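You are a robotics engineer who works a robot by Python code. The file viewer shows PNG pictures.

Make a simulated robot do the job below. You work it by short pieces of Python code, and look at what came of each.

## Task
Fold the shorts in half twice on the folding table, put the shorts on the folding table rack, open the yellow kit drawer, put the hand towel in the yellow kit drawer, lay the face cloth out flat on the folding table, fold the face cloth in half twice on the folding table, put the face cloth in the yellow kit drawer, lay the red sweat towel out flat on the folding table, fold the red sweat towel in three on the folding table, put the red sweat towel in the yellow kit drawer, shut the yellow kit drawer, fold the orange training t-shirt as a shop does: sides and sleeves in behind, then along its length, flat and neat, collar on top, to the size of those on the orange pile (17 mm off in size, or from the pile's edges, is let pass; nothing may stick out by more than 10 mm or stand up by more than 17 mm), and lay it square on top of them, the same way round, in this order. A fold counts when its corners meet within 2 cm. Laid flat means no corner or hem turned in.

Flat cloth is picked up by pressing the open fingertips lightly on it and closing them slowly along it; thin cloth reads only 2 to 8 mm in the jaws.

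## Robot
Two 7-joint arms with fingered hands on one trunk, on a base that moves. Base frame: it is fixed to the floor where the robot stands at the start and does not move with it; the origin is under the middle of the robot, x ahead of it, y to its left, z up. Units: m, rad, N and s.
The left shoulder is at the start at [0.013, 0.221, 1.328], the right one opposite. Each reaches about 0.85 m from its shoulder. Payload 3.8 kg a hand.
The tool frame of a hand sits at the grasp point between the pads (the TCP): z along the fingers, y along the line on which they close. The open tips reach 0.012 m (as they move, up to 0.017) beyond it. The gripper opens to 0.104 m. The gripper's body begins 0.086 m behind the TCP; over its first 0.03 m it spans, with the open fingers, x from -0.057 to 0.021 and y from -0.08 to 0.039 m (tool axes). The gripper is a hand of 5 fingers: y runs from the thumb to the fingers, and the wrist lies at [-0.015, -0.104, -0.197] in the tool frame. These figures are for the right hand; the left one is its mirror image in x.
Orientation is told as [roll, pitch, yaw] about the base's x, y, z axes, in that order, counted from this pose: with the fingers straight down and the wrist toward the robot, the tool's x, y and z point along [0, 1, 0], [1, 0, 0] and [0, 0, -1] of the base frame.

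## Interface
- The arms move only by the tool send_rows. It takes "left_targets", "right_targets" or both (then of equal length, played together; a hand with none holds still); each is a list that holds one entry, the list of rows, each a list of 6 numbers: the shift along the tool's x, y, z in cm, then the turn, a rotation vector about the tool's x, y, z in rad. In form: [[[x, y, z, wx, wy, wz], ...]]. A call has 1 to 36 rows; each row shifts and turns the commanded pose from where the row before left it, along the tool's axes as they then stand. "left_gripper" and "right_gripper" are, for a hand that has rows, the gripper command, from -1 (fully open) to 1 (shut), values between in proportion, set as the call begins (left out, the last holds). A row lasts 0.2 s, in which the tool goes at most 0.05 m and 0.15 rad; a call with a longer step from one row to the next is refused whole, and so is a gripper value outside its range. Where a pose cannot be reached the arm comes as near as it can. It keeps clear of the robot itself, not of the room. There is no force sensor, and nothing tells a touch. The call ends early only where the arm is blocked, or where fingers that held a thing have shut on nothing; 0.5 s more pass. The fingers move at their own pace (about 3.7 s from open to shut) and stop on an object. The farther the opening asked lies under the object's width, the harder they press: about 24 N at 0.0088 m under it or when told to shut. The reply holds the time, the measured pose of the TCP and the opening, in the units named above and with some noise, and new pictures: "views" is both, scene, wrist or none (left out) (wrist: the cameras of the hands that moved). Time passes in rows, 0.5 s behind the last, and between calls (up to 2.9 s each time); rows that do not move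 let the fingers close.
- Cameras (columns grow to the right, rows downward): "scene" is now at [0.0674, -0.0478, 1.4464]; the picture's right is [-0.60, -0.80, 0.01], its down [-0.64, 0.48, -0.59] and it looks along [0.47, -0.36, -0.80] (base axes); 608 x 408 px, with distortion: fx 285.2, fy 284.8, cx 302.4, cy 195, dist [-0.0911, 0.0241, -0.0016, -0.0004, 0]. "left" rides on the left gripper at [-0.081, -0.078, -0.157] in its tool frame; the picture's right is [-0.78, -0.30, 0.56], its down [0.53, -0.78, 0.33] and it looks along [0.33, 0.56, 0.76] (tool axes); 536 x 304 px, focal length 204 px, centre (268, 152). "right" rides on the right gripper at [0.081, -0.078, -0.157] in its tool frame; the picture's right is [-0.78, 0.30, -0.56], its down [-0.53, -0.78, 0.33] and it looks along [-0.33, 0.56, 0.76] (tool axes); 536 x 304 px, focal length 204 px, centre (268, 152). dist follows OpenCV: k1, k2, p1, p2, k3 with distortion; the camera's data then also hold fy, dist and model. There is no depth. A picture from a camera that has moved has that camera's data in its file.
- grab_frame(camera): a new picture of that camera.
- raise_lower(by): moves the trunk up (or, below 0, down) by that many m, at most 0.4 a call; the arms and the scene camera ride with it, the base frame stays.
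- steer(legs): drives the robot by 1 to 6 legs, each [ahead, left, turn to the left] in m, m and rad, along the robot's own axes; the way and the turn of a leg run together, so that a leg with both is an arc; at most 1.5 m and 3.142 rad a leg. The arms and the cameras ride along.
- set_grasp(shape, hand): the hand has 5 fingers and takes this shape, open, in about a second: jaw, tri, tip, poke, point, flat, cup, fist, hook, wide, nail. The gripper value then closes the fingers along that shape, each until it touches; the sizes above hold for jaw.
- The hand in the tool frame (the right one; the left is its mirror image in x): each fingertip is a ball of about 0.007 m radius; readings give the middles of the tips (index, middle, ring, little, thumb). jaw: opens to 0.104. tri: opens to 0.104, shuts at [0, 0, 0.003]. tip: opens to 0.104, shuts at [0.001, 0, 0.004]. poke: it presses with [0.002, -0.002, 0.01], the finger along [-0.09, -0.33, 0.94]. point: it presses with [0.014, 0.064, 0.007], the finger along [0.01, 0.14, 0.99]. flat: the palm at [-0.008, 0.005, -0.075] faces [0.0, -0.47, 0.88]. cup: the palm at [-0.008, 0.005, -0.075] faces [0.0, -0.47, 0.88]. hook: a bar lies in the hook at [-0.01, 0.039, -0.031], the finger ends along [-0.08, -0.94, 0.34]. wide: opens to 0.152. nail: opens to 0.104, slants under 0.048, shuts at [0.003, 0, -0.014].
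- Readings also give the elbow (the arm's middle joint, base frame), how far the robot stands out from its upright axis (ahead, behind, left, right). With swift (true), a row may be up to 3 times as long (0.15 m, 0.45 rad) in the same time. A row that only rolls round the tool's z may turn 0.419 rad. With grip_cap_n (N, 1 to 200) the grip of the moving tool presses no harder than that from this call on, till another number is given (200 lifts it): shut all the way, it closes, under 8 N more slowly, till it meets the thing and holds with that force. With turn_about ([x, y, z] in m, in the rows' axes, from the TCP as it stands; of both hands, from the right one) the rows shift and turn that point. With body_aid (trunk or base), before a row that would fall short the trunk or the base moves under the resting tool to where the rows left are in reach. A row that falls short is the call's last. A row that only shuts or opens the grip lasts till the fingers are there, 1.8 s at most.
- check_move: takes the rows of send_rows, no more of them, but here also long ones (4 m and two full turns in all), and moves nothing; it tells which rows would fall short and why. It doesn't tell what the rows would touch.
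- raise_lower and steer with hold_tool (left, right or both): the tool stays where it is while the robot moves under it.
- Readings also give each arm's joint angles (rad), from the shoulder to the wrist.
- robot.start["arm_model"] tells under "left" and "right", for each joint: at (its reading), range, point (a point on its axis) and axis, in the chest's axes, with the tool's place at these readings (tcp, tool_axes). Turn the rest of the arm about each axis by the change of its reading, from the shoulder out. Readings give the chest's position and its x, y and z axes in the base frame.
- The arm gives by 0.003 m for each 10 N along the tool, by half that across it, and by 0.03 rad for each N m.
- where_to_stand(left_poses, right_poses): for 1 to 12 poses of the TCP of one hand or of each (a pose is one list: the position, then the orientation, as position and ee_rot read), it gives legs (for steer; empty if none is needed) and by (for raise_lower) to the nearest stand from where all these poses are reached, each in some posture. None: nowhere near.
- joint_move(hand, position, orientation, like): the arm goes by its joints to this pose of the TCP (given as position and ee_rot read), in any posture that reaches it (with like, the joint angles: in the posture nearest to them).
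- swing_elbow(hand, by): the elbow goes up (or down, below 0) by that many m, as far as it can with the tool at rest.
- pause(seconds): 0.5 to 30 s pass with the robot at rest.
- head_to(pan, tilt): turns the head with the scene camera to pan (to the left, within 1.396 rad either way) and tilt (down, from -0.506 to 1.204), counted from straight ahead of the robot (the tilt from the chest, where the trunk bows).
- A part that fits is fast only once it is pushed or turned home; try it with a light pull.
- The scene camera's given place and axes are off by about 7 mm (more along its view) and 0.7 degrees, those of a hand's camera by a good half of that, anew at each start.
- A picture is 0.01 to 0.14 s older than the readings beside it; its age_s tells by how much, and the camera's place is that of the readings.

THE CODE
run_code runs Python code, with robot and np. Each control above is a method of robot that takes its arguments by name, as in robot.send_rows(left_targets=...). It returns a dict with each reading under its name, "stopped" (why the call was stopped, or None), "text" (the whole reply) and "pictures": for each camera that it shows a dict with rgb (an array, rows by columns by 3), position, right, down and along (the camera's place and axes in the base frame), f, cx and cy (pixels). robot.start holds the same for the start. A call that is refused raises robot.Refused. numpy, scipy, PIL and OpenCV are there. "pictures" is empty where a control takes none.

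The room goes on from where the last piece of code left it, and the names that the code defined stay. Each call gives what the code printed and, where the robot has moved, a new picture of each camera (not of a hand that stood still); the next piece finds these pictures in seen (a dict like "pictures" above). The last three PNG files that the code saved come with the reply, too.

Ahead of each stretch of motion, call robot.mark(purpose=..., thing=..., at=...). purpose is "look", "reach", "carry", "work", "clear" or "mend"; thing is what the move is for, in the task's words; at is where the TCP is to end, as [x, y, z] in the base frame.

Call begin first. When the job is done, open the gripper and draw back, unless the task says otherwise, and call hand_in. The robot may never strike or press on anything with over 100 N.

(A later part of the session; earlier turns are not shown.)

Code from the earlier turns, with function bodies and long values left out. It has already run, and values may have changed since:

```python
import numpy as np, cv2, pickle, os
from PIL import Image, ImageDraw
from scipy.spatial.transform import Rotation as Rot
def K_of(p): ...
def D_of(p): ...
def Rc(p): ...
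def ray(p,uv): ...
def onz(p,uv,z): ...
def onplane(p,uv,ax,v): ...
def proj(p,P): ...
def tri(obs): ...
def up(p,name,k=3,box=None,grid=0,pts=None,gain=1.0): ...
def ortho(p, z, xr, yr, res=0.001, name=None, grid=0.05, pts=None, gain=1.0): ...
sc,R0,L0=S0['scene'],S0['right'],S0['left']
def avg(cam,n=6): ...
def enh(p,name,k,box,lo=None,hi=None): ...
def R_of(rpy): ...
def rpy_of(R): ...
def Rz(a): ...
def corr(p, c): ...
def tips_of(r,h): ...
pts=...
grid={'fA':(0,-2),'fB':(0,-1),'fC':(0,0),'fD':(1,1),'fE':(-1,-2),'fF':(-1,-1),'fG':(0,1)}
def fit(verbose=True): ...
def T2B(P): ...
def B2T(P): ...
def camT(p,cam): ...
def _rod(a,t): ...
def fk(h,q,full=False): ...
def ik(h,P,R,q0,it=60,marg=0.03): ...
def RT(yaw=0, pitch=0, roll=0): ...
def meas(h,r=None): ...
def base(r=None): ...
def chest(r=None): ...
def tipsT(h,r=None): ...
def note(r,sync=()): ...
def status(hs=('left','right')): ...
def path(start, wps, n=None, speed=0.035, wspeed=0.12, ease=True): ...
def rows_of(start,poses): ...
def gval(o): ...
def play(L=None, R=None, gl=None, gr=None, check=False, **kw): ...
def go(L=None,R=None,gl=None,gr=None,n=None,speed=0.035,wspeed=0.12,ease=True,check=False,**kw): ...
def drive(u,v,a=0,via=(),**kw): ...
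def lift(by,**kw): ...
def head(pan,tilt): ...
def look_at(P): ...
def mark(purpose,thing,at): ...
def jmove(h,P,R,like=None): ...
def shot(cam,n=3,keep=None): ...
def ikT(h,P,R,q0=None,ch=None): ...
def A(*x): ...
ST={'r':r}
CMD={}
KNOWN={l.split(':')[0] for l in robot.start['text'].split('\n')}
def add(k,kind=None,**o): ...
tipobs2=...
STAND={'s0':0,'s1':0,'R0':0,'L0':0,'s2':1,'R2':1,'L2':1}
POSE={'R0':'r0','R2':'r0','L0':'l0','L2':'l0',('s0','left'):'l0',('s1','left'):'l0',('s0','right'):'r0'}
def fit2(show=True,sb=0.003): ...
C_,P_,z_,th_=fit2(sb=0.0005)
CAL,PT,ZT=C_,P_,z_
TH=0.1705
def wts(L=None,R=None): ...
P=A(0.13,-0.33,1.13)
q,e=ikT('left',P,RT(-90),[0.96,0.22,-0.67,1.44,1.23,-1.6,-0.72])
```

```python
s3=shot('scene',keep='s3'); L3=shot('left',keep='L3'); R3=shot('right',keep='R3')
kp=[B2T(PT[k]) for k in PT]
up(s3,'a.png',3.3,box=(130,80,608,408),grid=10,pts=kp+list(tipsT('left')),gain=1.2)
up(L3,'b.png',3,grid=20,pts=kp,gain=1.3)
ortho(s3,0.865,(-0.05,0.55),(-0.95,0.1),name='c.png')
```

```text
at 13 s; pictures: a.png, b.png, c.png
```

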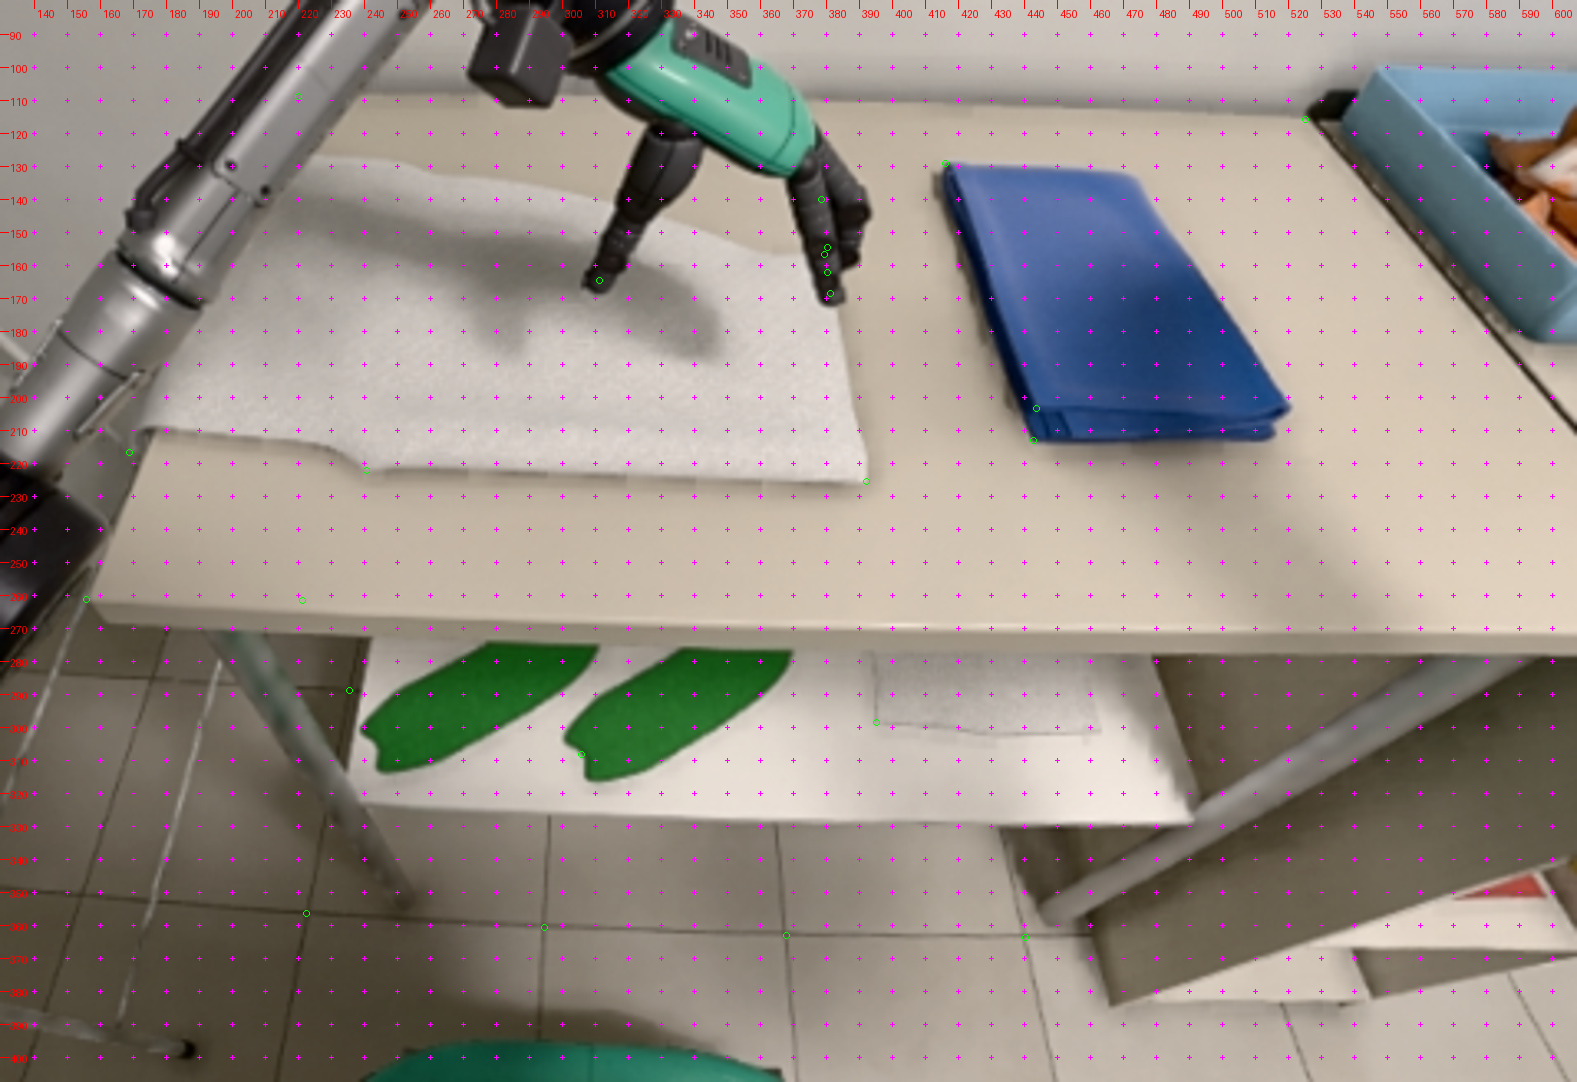

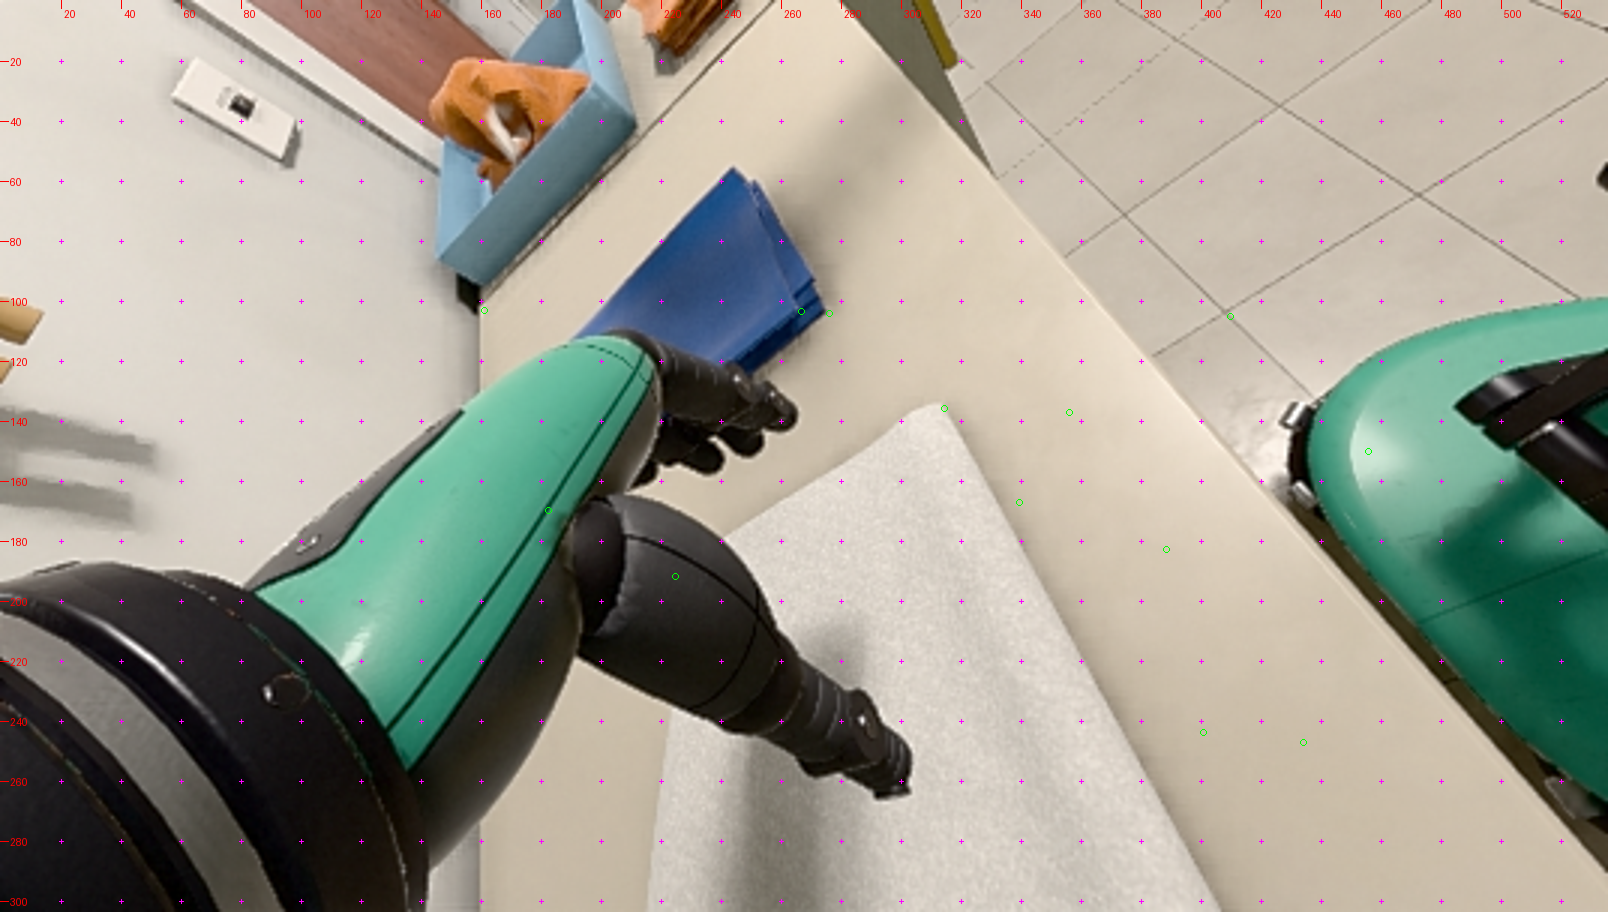

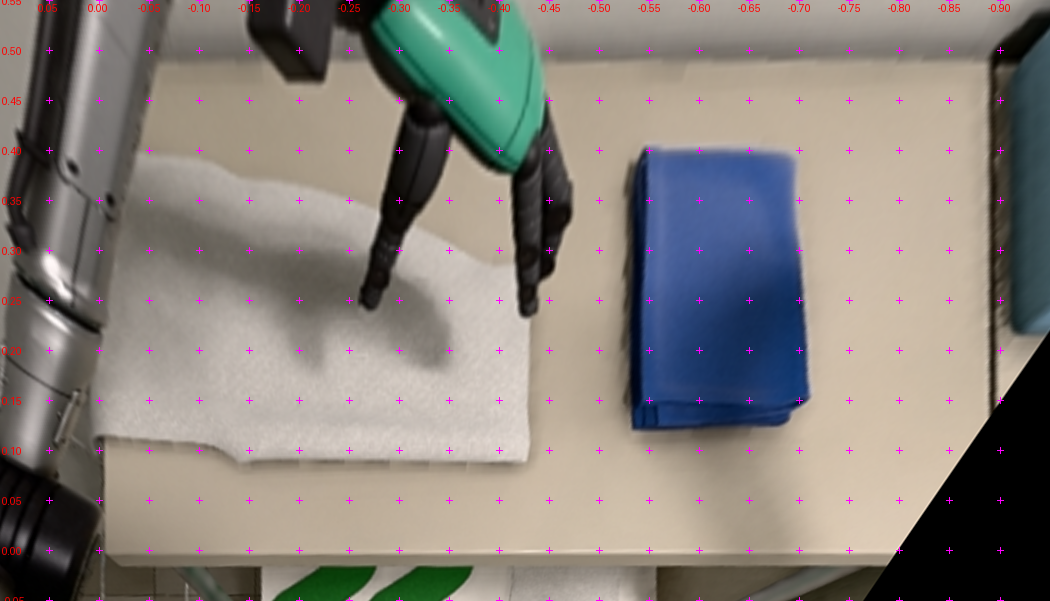

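```python
add('tFL',s3=(155.8,261.7)); add('tBR',s3=(525.5,115),L3=(159.3,101.5)); add('wnear',s3=(393,226),L3=(313.5,133.7)); add('bNL',s3=(442.3,213),L3=(274.7,103.5))
add('fc',s3=(395,298.5)); add('sockn',s3=(306.5,308)); add('bFL',s3=(415.5,129)); add('fG',s3=(222.3,355.5)); add('fC',s3=(294.3,360.2)); add('fB',s3=(367.7,362.5)); add('fA',s3=(440,363))
add('fE',L3=(408.3,103.7)); add('fH','floor',L3=(375,71.3)); grid['fH']=(-1,-3)
STAND.update(s3=1,L3=1); POSE['L3']='l3'; POSE[('s3','left')]='l3'
tipobs2+=[('s3','left',0,(381,167.5)),('s3','left',4,(310.7,164.7))]
C_,P_,z_,th_=fit2(sb=0.0005)
CAL,PT,ZT=C_,P_,z_
FT={'left':[],'right':[]}
def ft(h):
    r=ST['r']; FT[h].append((r[h+'_opening'],r[h+'_fingertips'])); print(h,'open',r[h+'_opening'],'tips',r[h+'_fingertips'],'lowest',np.round(tipsT(h)[:,2]-0.007,4))
Pg=A(0.183,-0.392,0.895)
go(L=[(Pg,RT(-90))],gl=gval(0.052),check=True)
go(L=[(Pg+A(0,0.005,0.03),RT(-90)),(Pg,RT(-90))],gl=gval(0.052),n=9); status(['left']); ft('left')
```

```text
wfar R2 [-0.2  0.9]; wfar L2 [-0.1  0.9]; wnear s0 [ 1.2 -0.7]; sockn s1 [0.2 0.9]; fC s2 [ 0.8 -0.8]; fE R0 [-1.2  0. ]; fG s3 [0.2 0.8]; 
cost 52.8447807456257 {'scene': array([-0.0222,  0.0069,  0.0118,  0.0014, -0.0022, -0.0033]), 'right': array([ 0.0005,  0.0105,  0.0002, -0.0005,  0.0023,  0.0056]), 'left': array([-0.0033, -0.0022, -0.0037, -0.0004,  0.0018,  0.0016])} zt 0.8591837348093382 +- 0.0022329730149185135 grid [ 0.4445 -0.1324  0.1699  0.3014] 
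dP {'l0': array([ 0.0002,  0.0003, -0.    ]), 'l3': array([ 0.0003,  0.0015, -0.0015]), 'r0': array([ 0.0038, -0.0033, -0.0002])} dS [[ 0.      0.      0.    ]
 [-0.0005  0.     -0.0002]]
{'tFL': [-0.0001, -0.0002, 0.8591], 'tBL': [0.4951, -0.0006, 0.8591], 'tBR': [0.4979, -0.8965, 0.8594], 'tFR': [0.0013, -0.8955, 0.8591], 'wfar': [0.2802, -0.4283, 0.8699], 'wnear': [0.0891, -0.4269, 0.8648], 'crotch': [0.0893, -0.1386, 0.8632], 'bNL': [0.1232, -0.5339, 0.8629], 'fc': [0.132, -0.5516, 0.4005], 'sockn': [0.0935, -0.2634, 0.4016], 'foot': [0.4752, 0.1966, -0.0331], 'bFL': [0.3819, -0.5346, 0.8785], 'bTL': [0.1336, -0.5328, 0.8805], 'hemN': [0.1196, 0.0277, 0.8319]}
check: every row is in reach
left fingertips at the last pose, as now bent (base frame): [[0.643, -0.333, 0.891], [0.66, -0.331, 0.89], [0.676, -0.329, 0.894], [0.692, -0.323, 0.913], [0.63, -0.216, 0.892]]
REPLY: ["left joints allow a turn about the tool's z of: [0.349, -2.443]"]
t 15.5 base [-0.3669 -0.2765 -0.0085] chest [-0.3621 -0.2774  1.176 ] trunk [-0.248, 0.209] out [0.62, 0.35, 0.34, 0.56]
  left [ 0.1826 -0.3917  0.8932] err [-0.3988  0.2846 -1.8   ] mm [0.004 0.005 0.001] open 0.0514 q [1.168, -0.019, -0.859, 0.99, 1.21, -1.349, -0.845] elb [-0.0577 -0.0862  1.0441]
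left open 0.0514 tips [[-0.0066, 0.0336, 0.0041], [0.011, 0.033, 0.004], [0.0265, 0.0338, 0.0001], [0.0429, 0.0348, -0.0121], [-0.0002, -0.0342, 0.003]] lowest [0.882  0.882  0.8858 0.8979 0.8833]
at 16 s; pictures: scene, left
```

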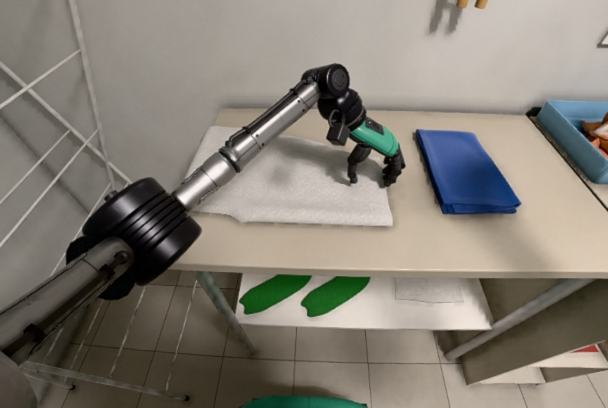

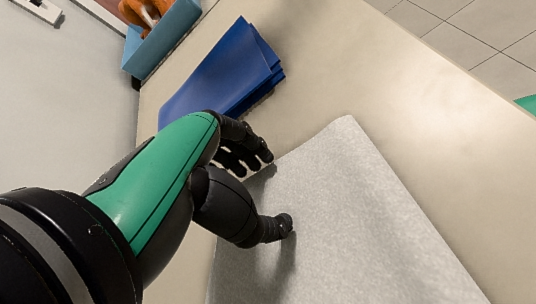

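```python
KNOWN|={"left joints allow a turn about the tool's z of","right joints allow a turn about the tool's z of"}
def down(h,z,n=2,P=None):
    P0,R=CMD[h]; P=np.array(P0 if P is None else P,float); P[2]=z
    go(**{h[0].upper():[(P,R)]},n=n,ease=False); m,Rm=meas(h)
    print(h,'cmd z %.4f'%z,'err mm',np.round((m-P)*1000,1),'rot',np.round(Rot.from_matrix(Rm@R.T).as_rotvec(),3),'open',ST['r'][h+'_opening'],'tips z',np.round(tipsT(h)[:,2]-0.007,4),'tool z',np.array(ST['r'][h+'_fingertips'])[:,2])
down('left',0.881,3,P=A(0.183,-0.387,0)); down('left',0.876,1)
```

```text
left cmd z 0.8810 err mm [-0.7  0.2 -1.6] rot [0.002 0.003 0.002] open 0.0516 tips z [0.8683 0.8683 0.8722 0.8843 0.8695] tool z [ 0.0041  0.004   0.0001 -0.0121  0.003 ]
left cmd z 0.8760 err mm [-0.6 -0.4  1.1] rot [-0.     0.001  0.002] open 0.0518 tips z [0.866  0.8661 0.87   0.8822 0.8671] tool z [ 0.0041  0.004   0.0001 -0.0121  0.003 ]
at 17 s; pictures: scene, left
```

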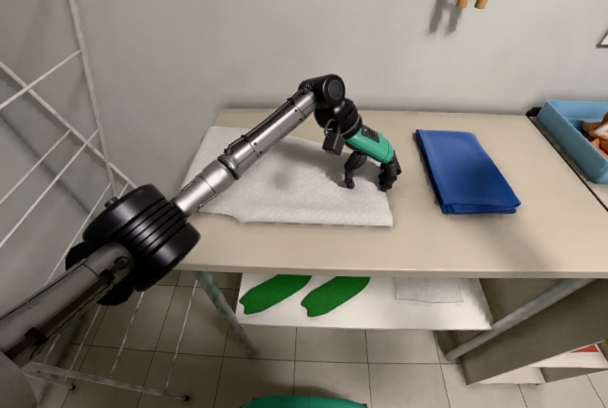

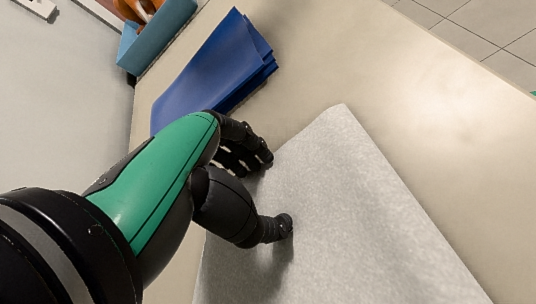

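```python
def hold(hs,n,**kw):
    return play(**{h[0].upper():[CMD[h]]*n for h in hs},**kw)
hold(['left'],9,gl=1.0); status(['left']); ft('left')
a=shot('left'); b=shot('right'); c=shot('scene')
def crop(p,P,name,half=60,k=6,gain=1.2,**kw):
    u,v=proj(p,P); H,W=p['rgb'].shape[:2]; u=int(np.clip(u,half,W-half)); v=int(np.clip(v,min(half,H//2),H-min(half,H//2)))
    up(p,name,k,box=(u-half,max(0,v-half),u+half,min(H,v+half)),gain=gain,**kw)
def multi(ps,P,name,halfs=60,size=520,gain=1.2,**kw):
    ims=[]
    for i,p in enumerate(ps):
        hf=halfs if np.isscalar(halfs) else halfs[i]
        crop(p,P,'/tmp/t.png',hf,size/(2*hf),gain,**kw); ims.append(Image.open('/tmp/t.png').copy())
    o=Image.new('RGB',(sum(i.width for i in ims),max(i.height for i in ims))); x=0
    for i in ims: o.paste(i,(x,0)); x+=i.width
    o.save(name)
multi([a,b,c],meas('left')[0],'a.png',[70,60,50])
```

```text
t 21.5 base [-0.3669 -0.2765 -0.0085] chest [-0.3626 -0.2768  1.1759] trunk [-0.248, 0.209] out [0.62, 0.35, 0.34, 0.56]
  left [ 0.1824 -0.3856  0.8774] err [-0.5633  1.4012  1.4   ] mm [0.003 0.002 0.   ] open 0.0 q [1.141, -0.009, -0.86, 0.986, 1.203, -1.332, -0.869] elb [-0.0611 -0.0837  1.0369]
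left open 0.0 tips [[-0.006, -0.0019, 0.003], [0.0131, 0.0001, 0.0027], [0.0283, 0.0005, -0.0003], [0.0421, 0.0018, -0.0121], [0.0011, -0.0153, 0.0023]] lowest [0.8674 0.8677 0.8706 0.8824 0.8681]
at 22 s; pictures: scene, left, t.png, a.png
```

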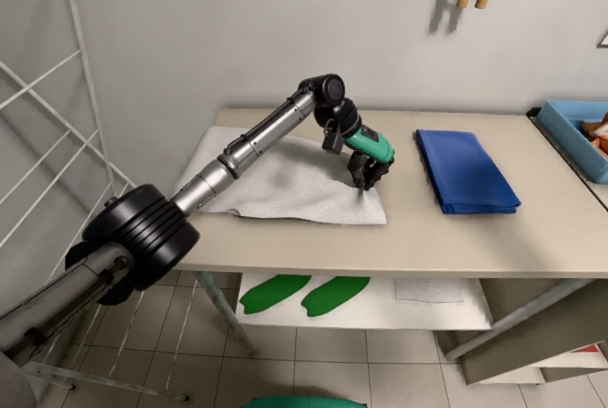

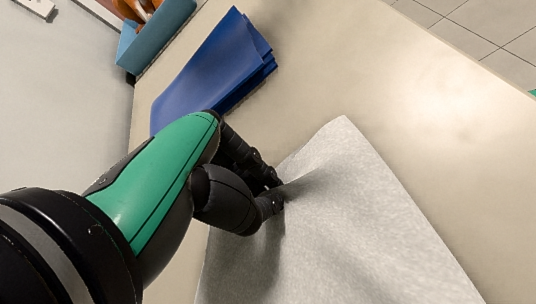

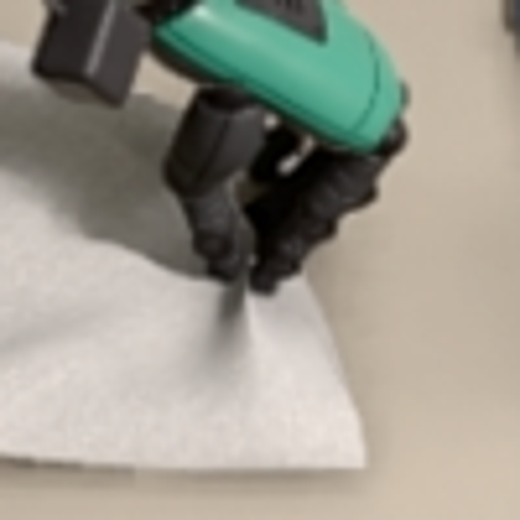

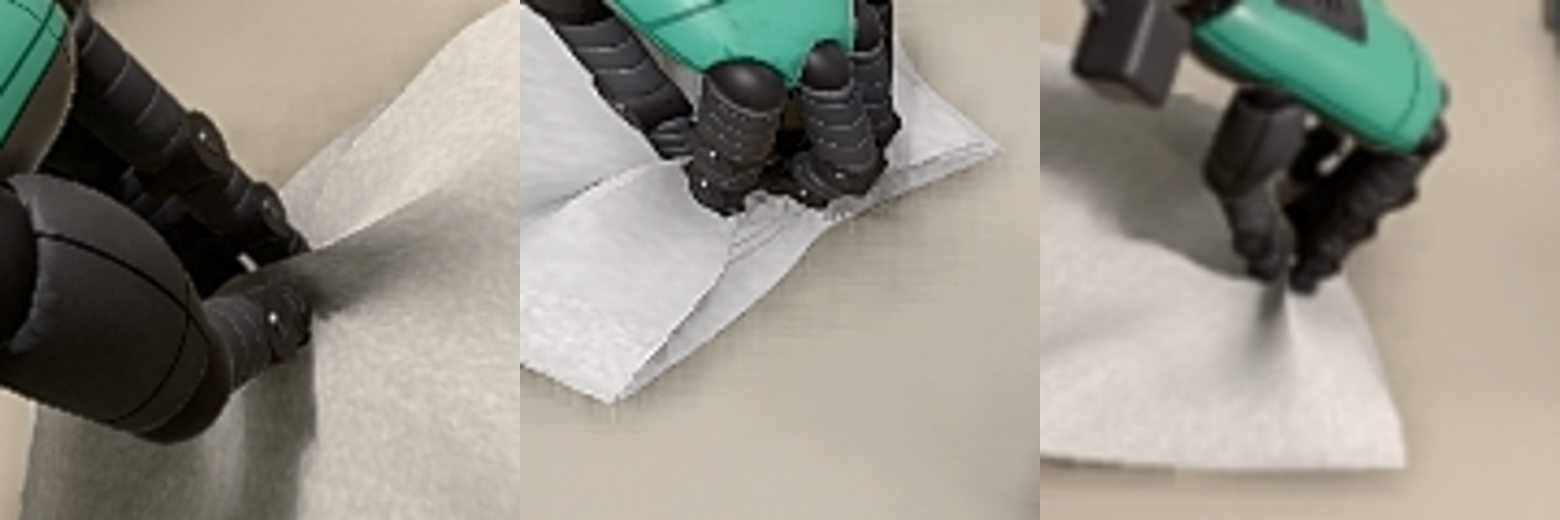

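```python
def crop(p,P,name,half=60,k=6,gain=1.2,**kw):
    u,v=proj(p,P); H,W=p['rgb'].shape[:2]; u=int(np.clip(u,half,W-half)); v=int(np.clip(v,min(half,H//2),H-min(half,H//2)))
    import io; f=io.BytesIO(); f.name='x.png'
    up(p,f if name is None else name,k,box=(u-half,max(0,v-half),u+half,min(H,v+half)),gain=gain,**kw)
    if name is None: f.seek(0); return Image.open(f).copy()
def multi(ps,P,name,halfs=60,size=520,gain=1.2,**kw):
    ims=[]
    for i,p in enumerate(ps):
        hf=halfs if np.isscalar(halfs) else halfs[i]
        ims.append(crop(p,P,None,hf,size/(2*hf),gain,**kw))
    o=Image.new('RGB',(sum(i.width for i in ims),max(i.height for i in ims))); x=0
    for i in ims: o.paste(i,(x,0)); x+=i.width
    o.save(name)
enh(b,'a.png',9,(0,0,150,115),100,235)
ortho(c,0.868,(0.0,0.45),(-0.55,0.08),res=0.0005,name='b.png')
ortho(b,0.868,(0.05,0.35),(-0.55,-0.25),res=0.0003,name='c.png')
```

```text
at 22 s; pictures: a.png, b.png, c.png
```

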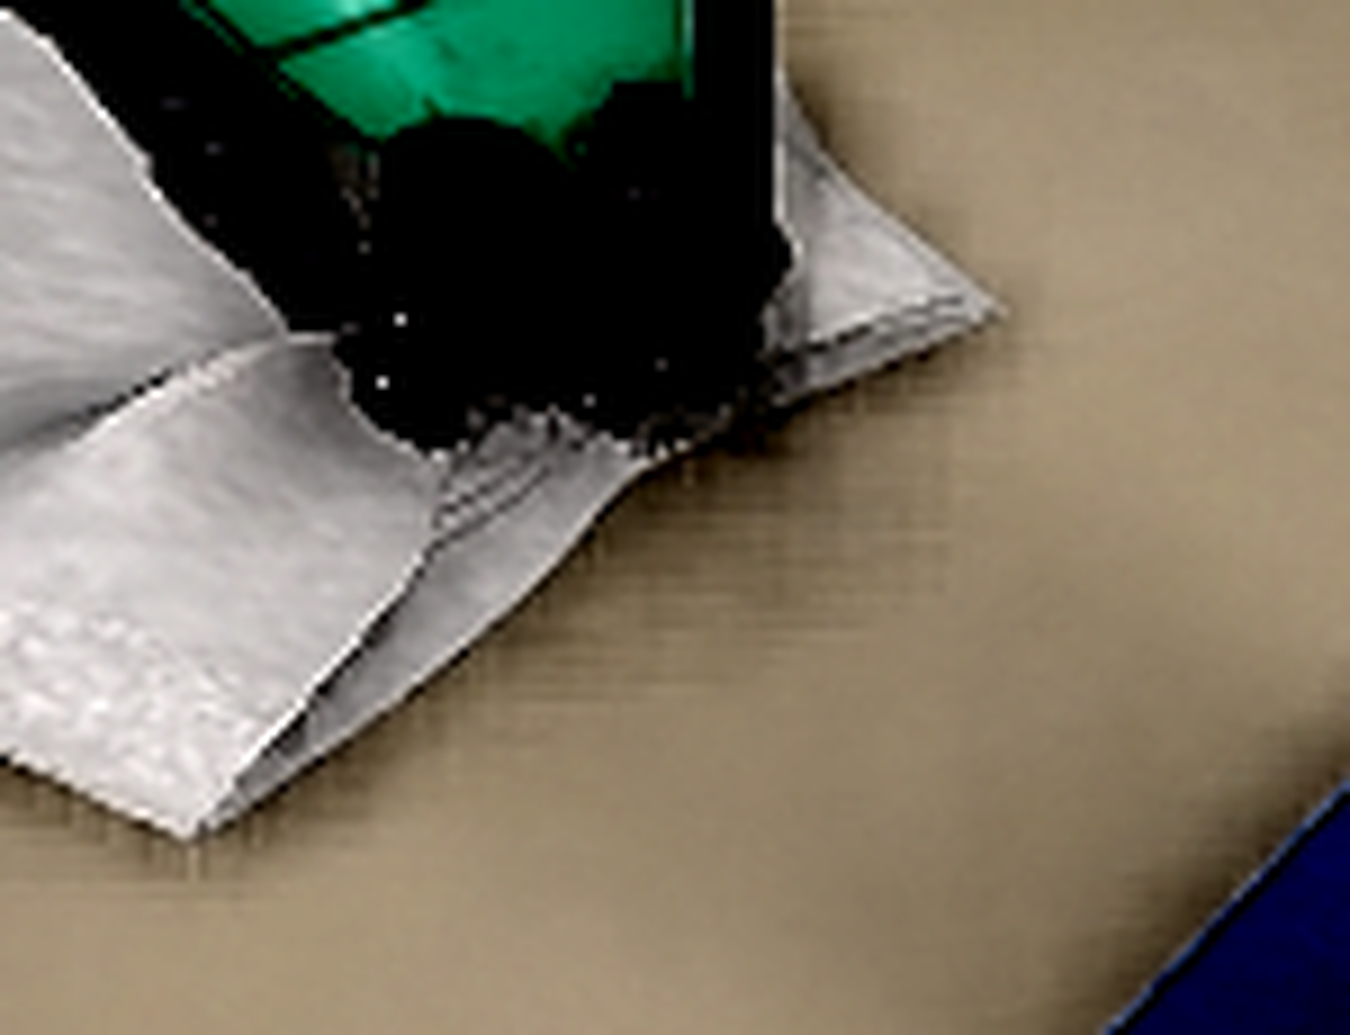

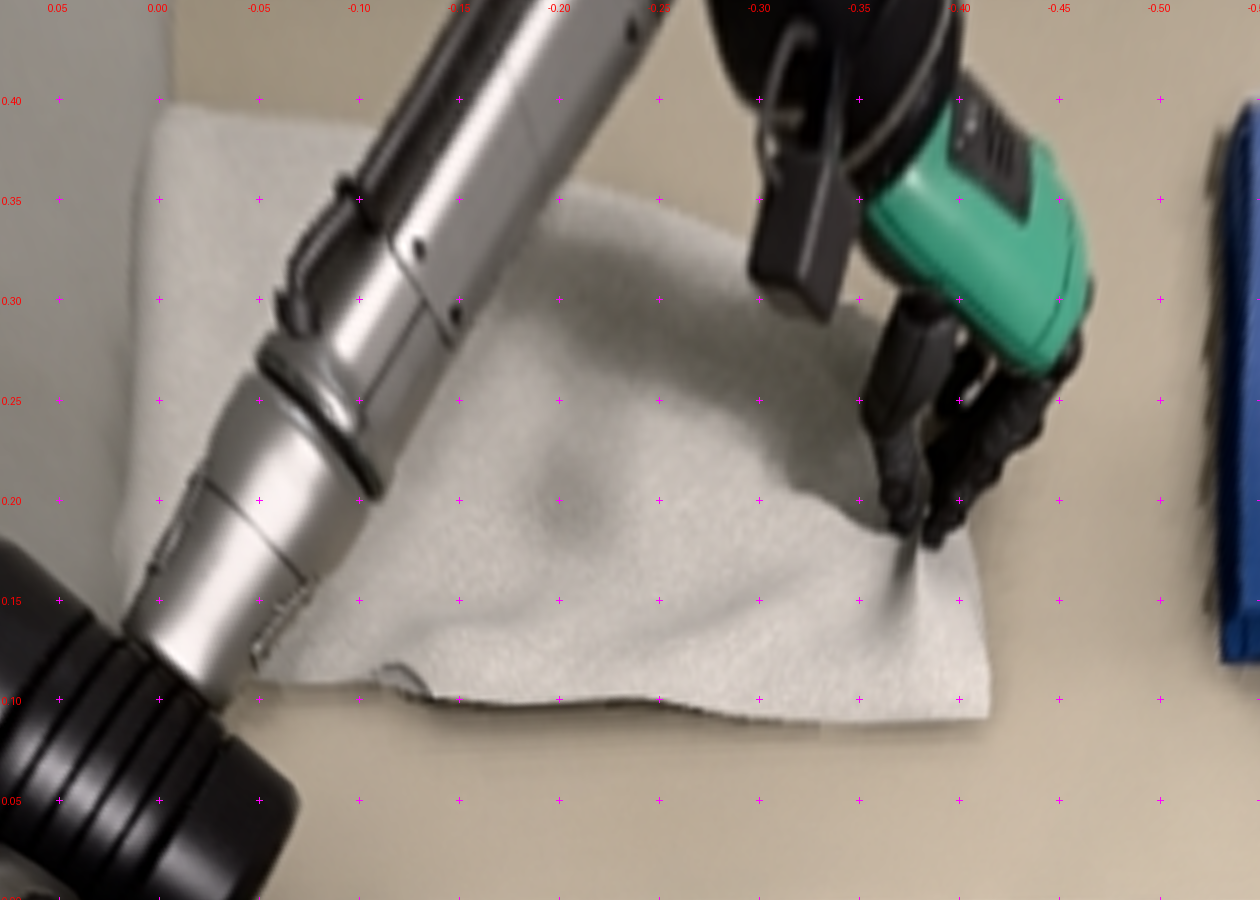

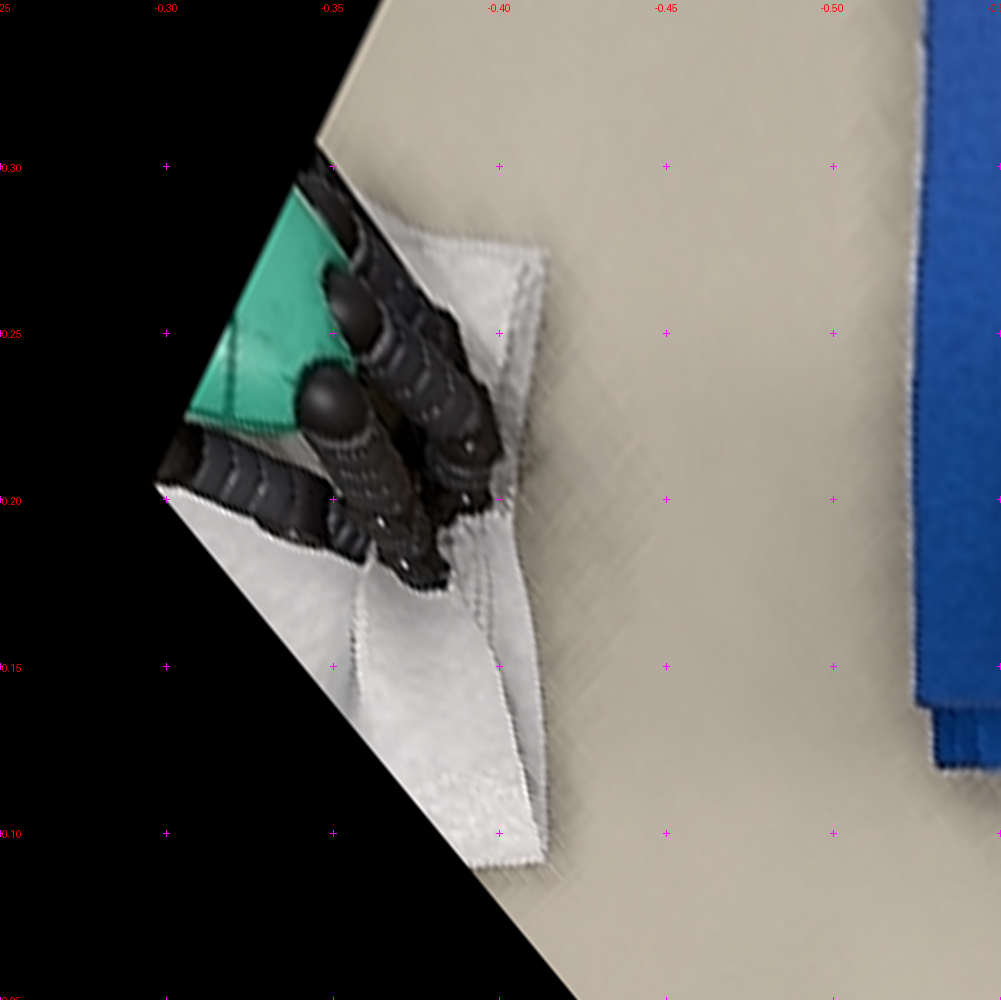

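```python
mark('work','shorts',[0.183,-0.02,0.885])
go(L=[(A(0.183,-0.387,0.895),RT(-90)),(A(0.183,-0.395,0.93),RT(-90))],n=5); status(['left']); ft('left')
a=shot('left'); b=shot('right'); c=shot('scene')
up(b,'a.png',7,box=(0,0,170,130),gain=1.0)
multi([a,c],meas('left')[0],'b.png',[110,90],size=750)
```

```text
t 23.4 base [-0.3669 -0.2765 -0.0085] chest [-0.3616 -0.2771  1.1759] trunk [-0.248, 0.209] out [0.62, 0.35, 0.34, 0.56]
  left [ 0.1825 -0.394   0.9283] err [-0.4934  0.967  -1.7   ] mm [0.004 0.006 0.   ] open 0.0 q [1.213, -0.026, -0.834, 1.016, 1.211, -1.403, -0.799] elb [-0.0529 -0.0881  1.057 ]
left open 0.0 tips [[-0.0056, -0.0004, 0.0034], [0.0088, 0.0012, 0.0038], [0.0283, 0.0005, -0.0003], [0.0421, 0.0018, -0.0121], [-0.0005, -0.0134, 0.0022]] lowest [0.9179 0.9174 0.9214 0.9331 0.9192]
at 23 s; pictures: scene, left, a.png, b.png
```

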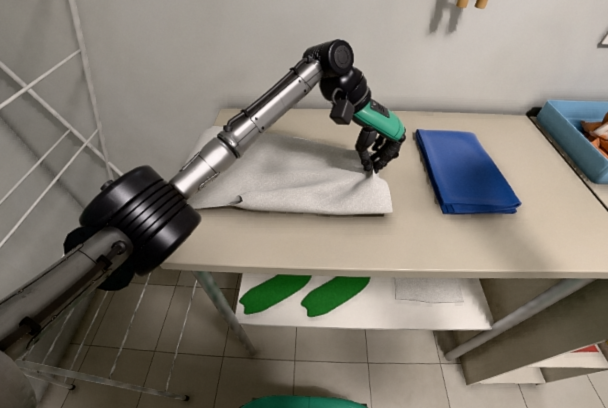

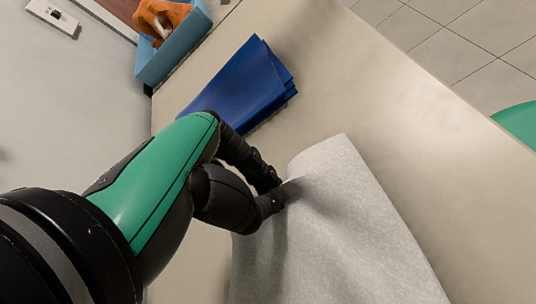

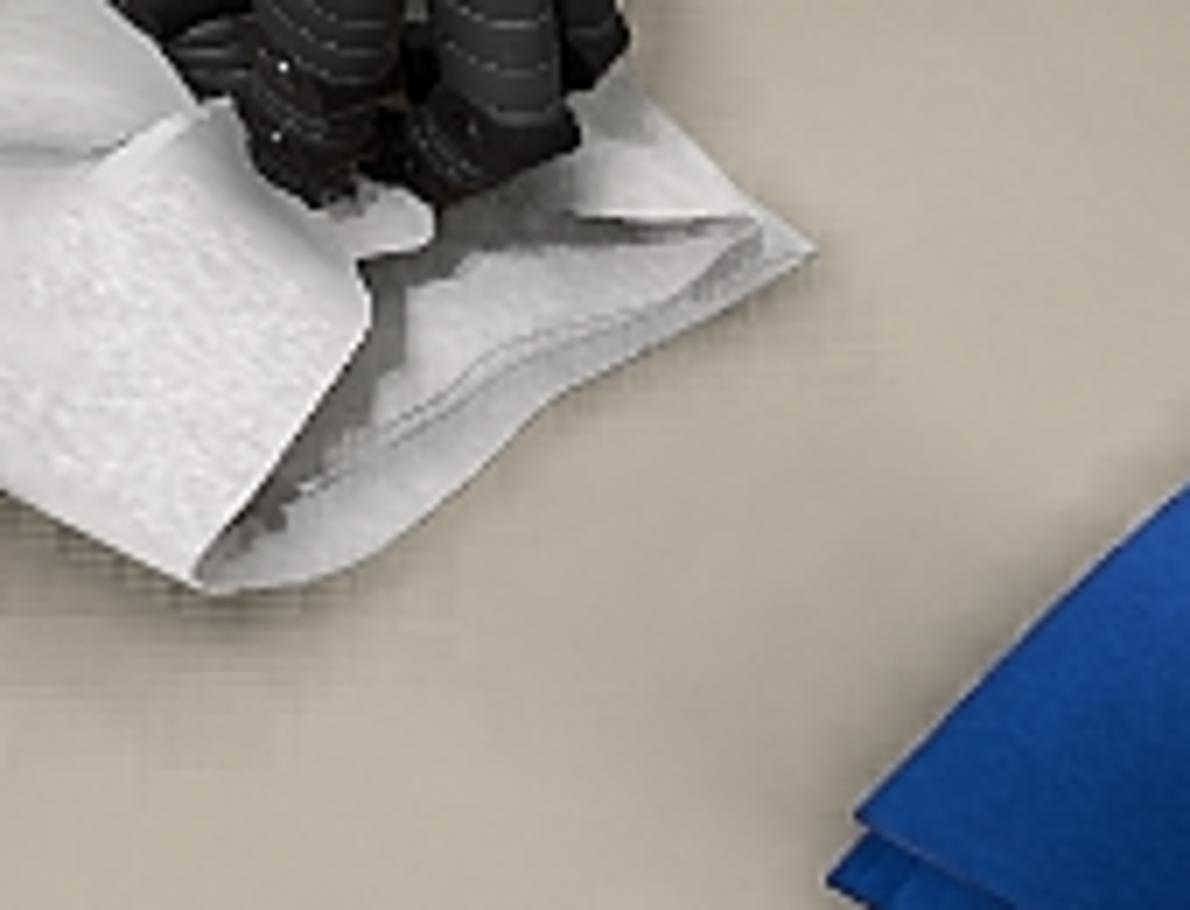

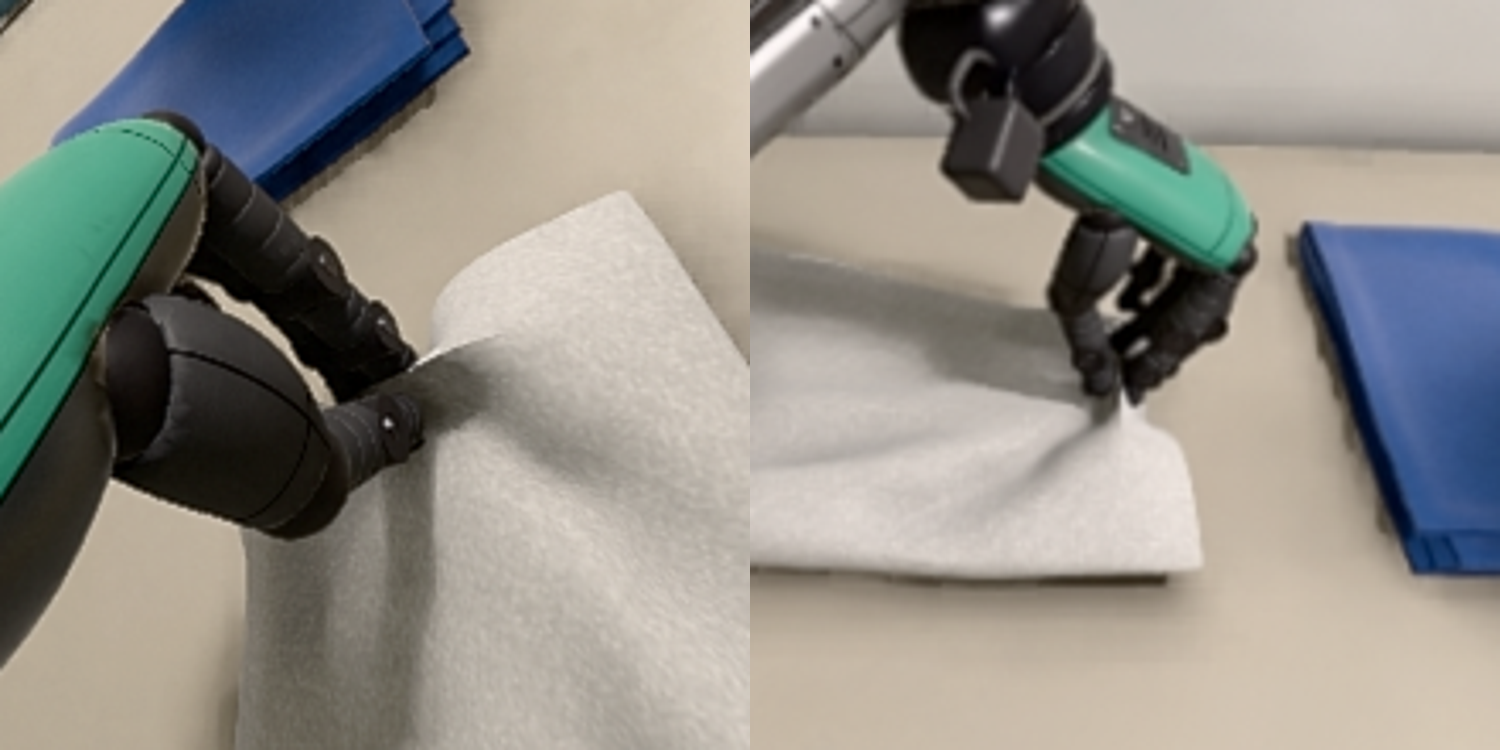

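```python
mark('mend','shorts',[0.183,-0.387,0.878])
go(L=[(A(0.183,-0.388,0.895),RT(-90)),(A(0.183,-0.387,0.8785),RT(-90))],n=5)
hold(['left'],8,gl=gval(0.054)); status(['left']); ft('left')
a=shot('left'); b=shot('right'); c=shot('scene')
up(b,'a.png',7,box=(0,0,170,130),gain=1.0)
ortho(c,0.868,(0.0,0.45),(-0.55,0.08),res=0.0006,name='b.png')
```

```text
t 27.8 base [-0.3669 -0.2765 -0.0085] chest [-0.3623 -0.2773  1.1759] trunk [-0.248, 0.209] out [0.62, 0.35, 0.34, 0.56]
  left [ 0.1823 -0.3867  0.8775] err [-0.75    0.3171 -1.    ] mm [0.001 0.004 0.   ] open 0.0366 q [1.136, -0.014, -0.848, 0.99, 1.192, -1.337, -0.871] elb [-0.0625 -0.0847  1.0359]
left open 0.0366 tips [[-0.0049, 0.0274, 0.0032], [0.0104, 0.0316, 0.0024], [0.0273, 0.0235, -0.0006], [0.0417, 0.0266, -0.012], [-0.0007, -0.0194, 0.0018]] lowest [0.8673 0.868  0.871  0.8823 0.8687]
at 28 s; pictures: scene, left, a.png, b.png
```

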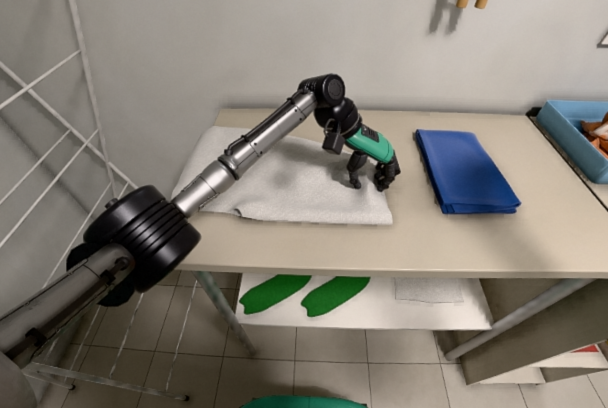

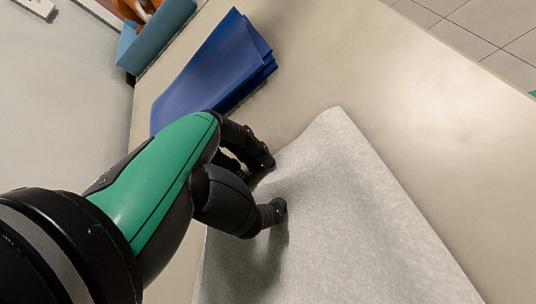

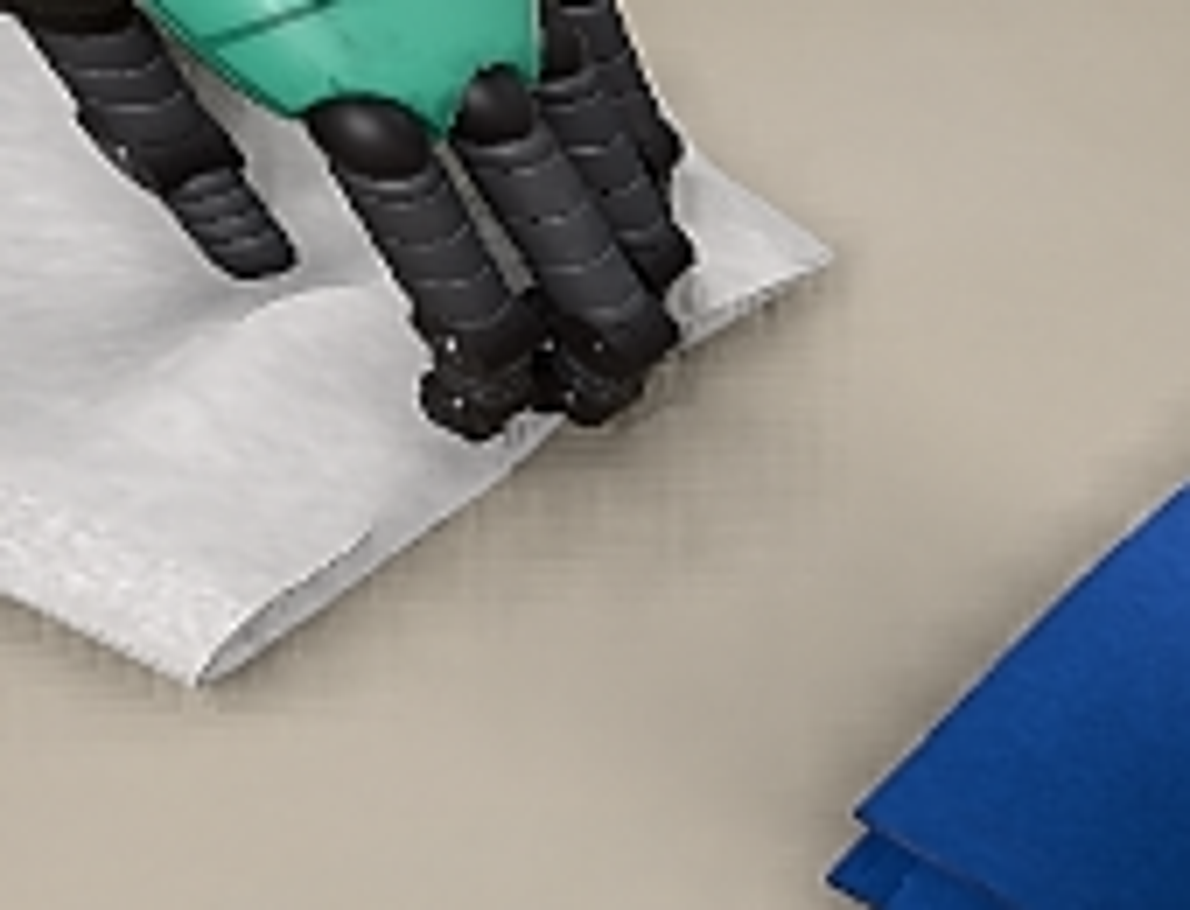

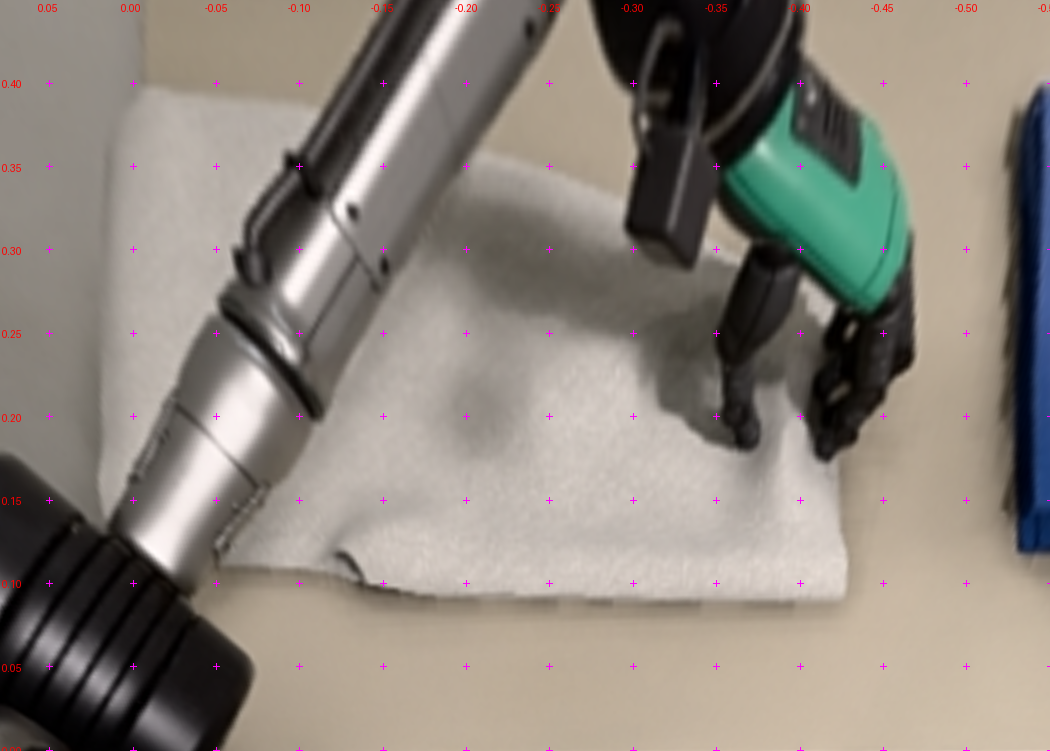

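```python
def tip_local(o,which):
    h=(o+0.016)/2
    return A(0,h,0.004) if which=='f' else A(0,-h,0.0025)
def pose_tip(which,Pt,R,o): return (np.array(Pt,float)-R@tip_local(o,which),R)
mark('reach','shorts',[0.183,-0.40,0.872])
o=0.078; Rg=RT(-90,-4.5)
Pa,_=pose_tip('f',(0.183,-0.446,0.859+0.007+0.006),Rg,o); print(Pa)
go(L=[(A(0.183,-0.388,0.892),RT(-90))],n=2,ease=False)
go(L=[(Pa+A(0,0,0.014),Rg),(Pa+A(0,0,0.012),Rg),(Pa,Rg)],gl=gval(o),n=7); ft('left')
down('left',Pa[2]-0.004,1); down('left',Pa[2]-0.007,1); print(tipsT('left'))
b=shot('right'); up(b,'a.png',7,box=(0,0,170,130),gain=1.0)
```

```text
[ 0.183  -0.3995  0.8797]
left open 0.0758 tips [[-0.006, 0.0458, 0.0038], [0.0115, 0.0461, 0.0033], [0.0282, 0.0457, 0.0007], [0.0418, 0.0443, -0.0131], [0.0003, -0.0466, 0.0029]] lowest [0.8636 0.864  0.8666 0.8804 0.8718]
left cmd z 0.8757 err mm [-0.8 -0.1  0.3] rot [-0.006 -0.     0.   ] open 0.0756 tips z [0.8619 0.8623 0.865  0.8788 0.8695] tool z [ 0.0038  0.0033  0.0007 -0.0131  0.0029]
left cmd z 0.8727 err mm [-0.5 -0.9  3. ] rot [-0.011 -0.002  0.   ] open 0.0754 tips z [0.8618 0.8607 0.865  0.8788 0.869 ] tool z [ 0.0038  0.005   0.0007 -0.0131  0.0029]
[[ 0.1766 -0.4458  0.8688]
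 [ 0.1933 -0.4449  0.8677]
 [ 0.2108 -0.4459  0.872 ]
 [ 0.2243 -0.4454  0.8858]
 [ 0.1828 -0.3536  0.876 ]]
at 32 s; pictures: scene, left, a.png
```

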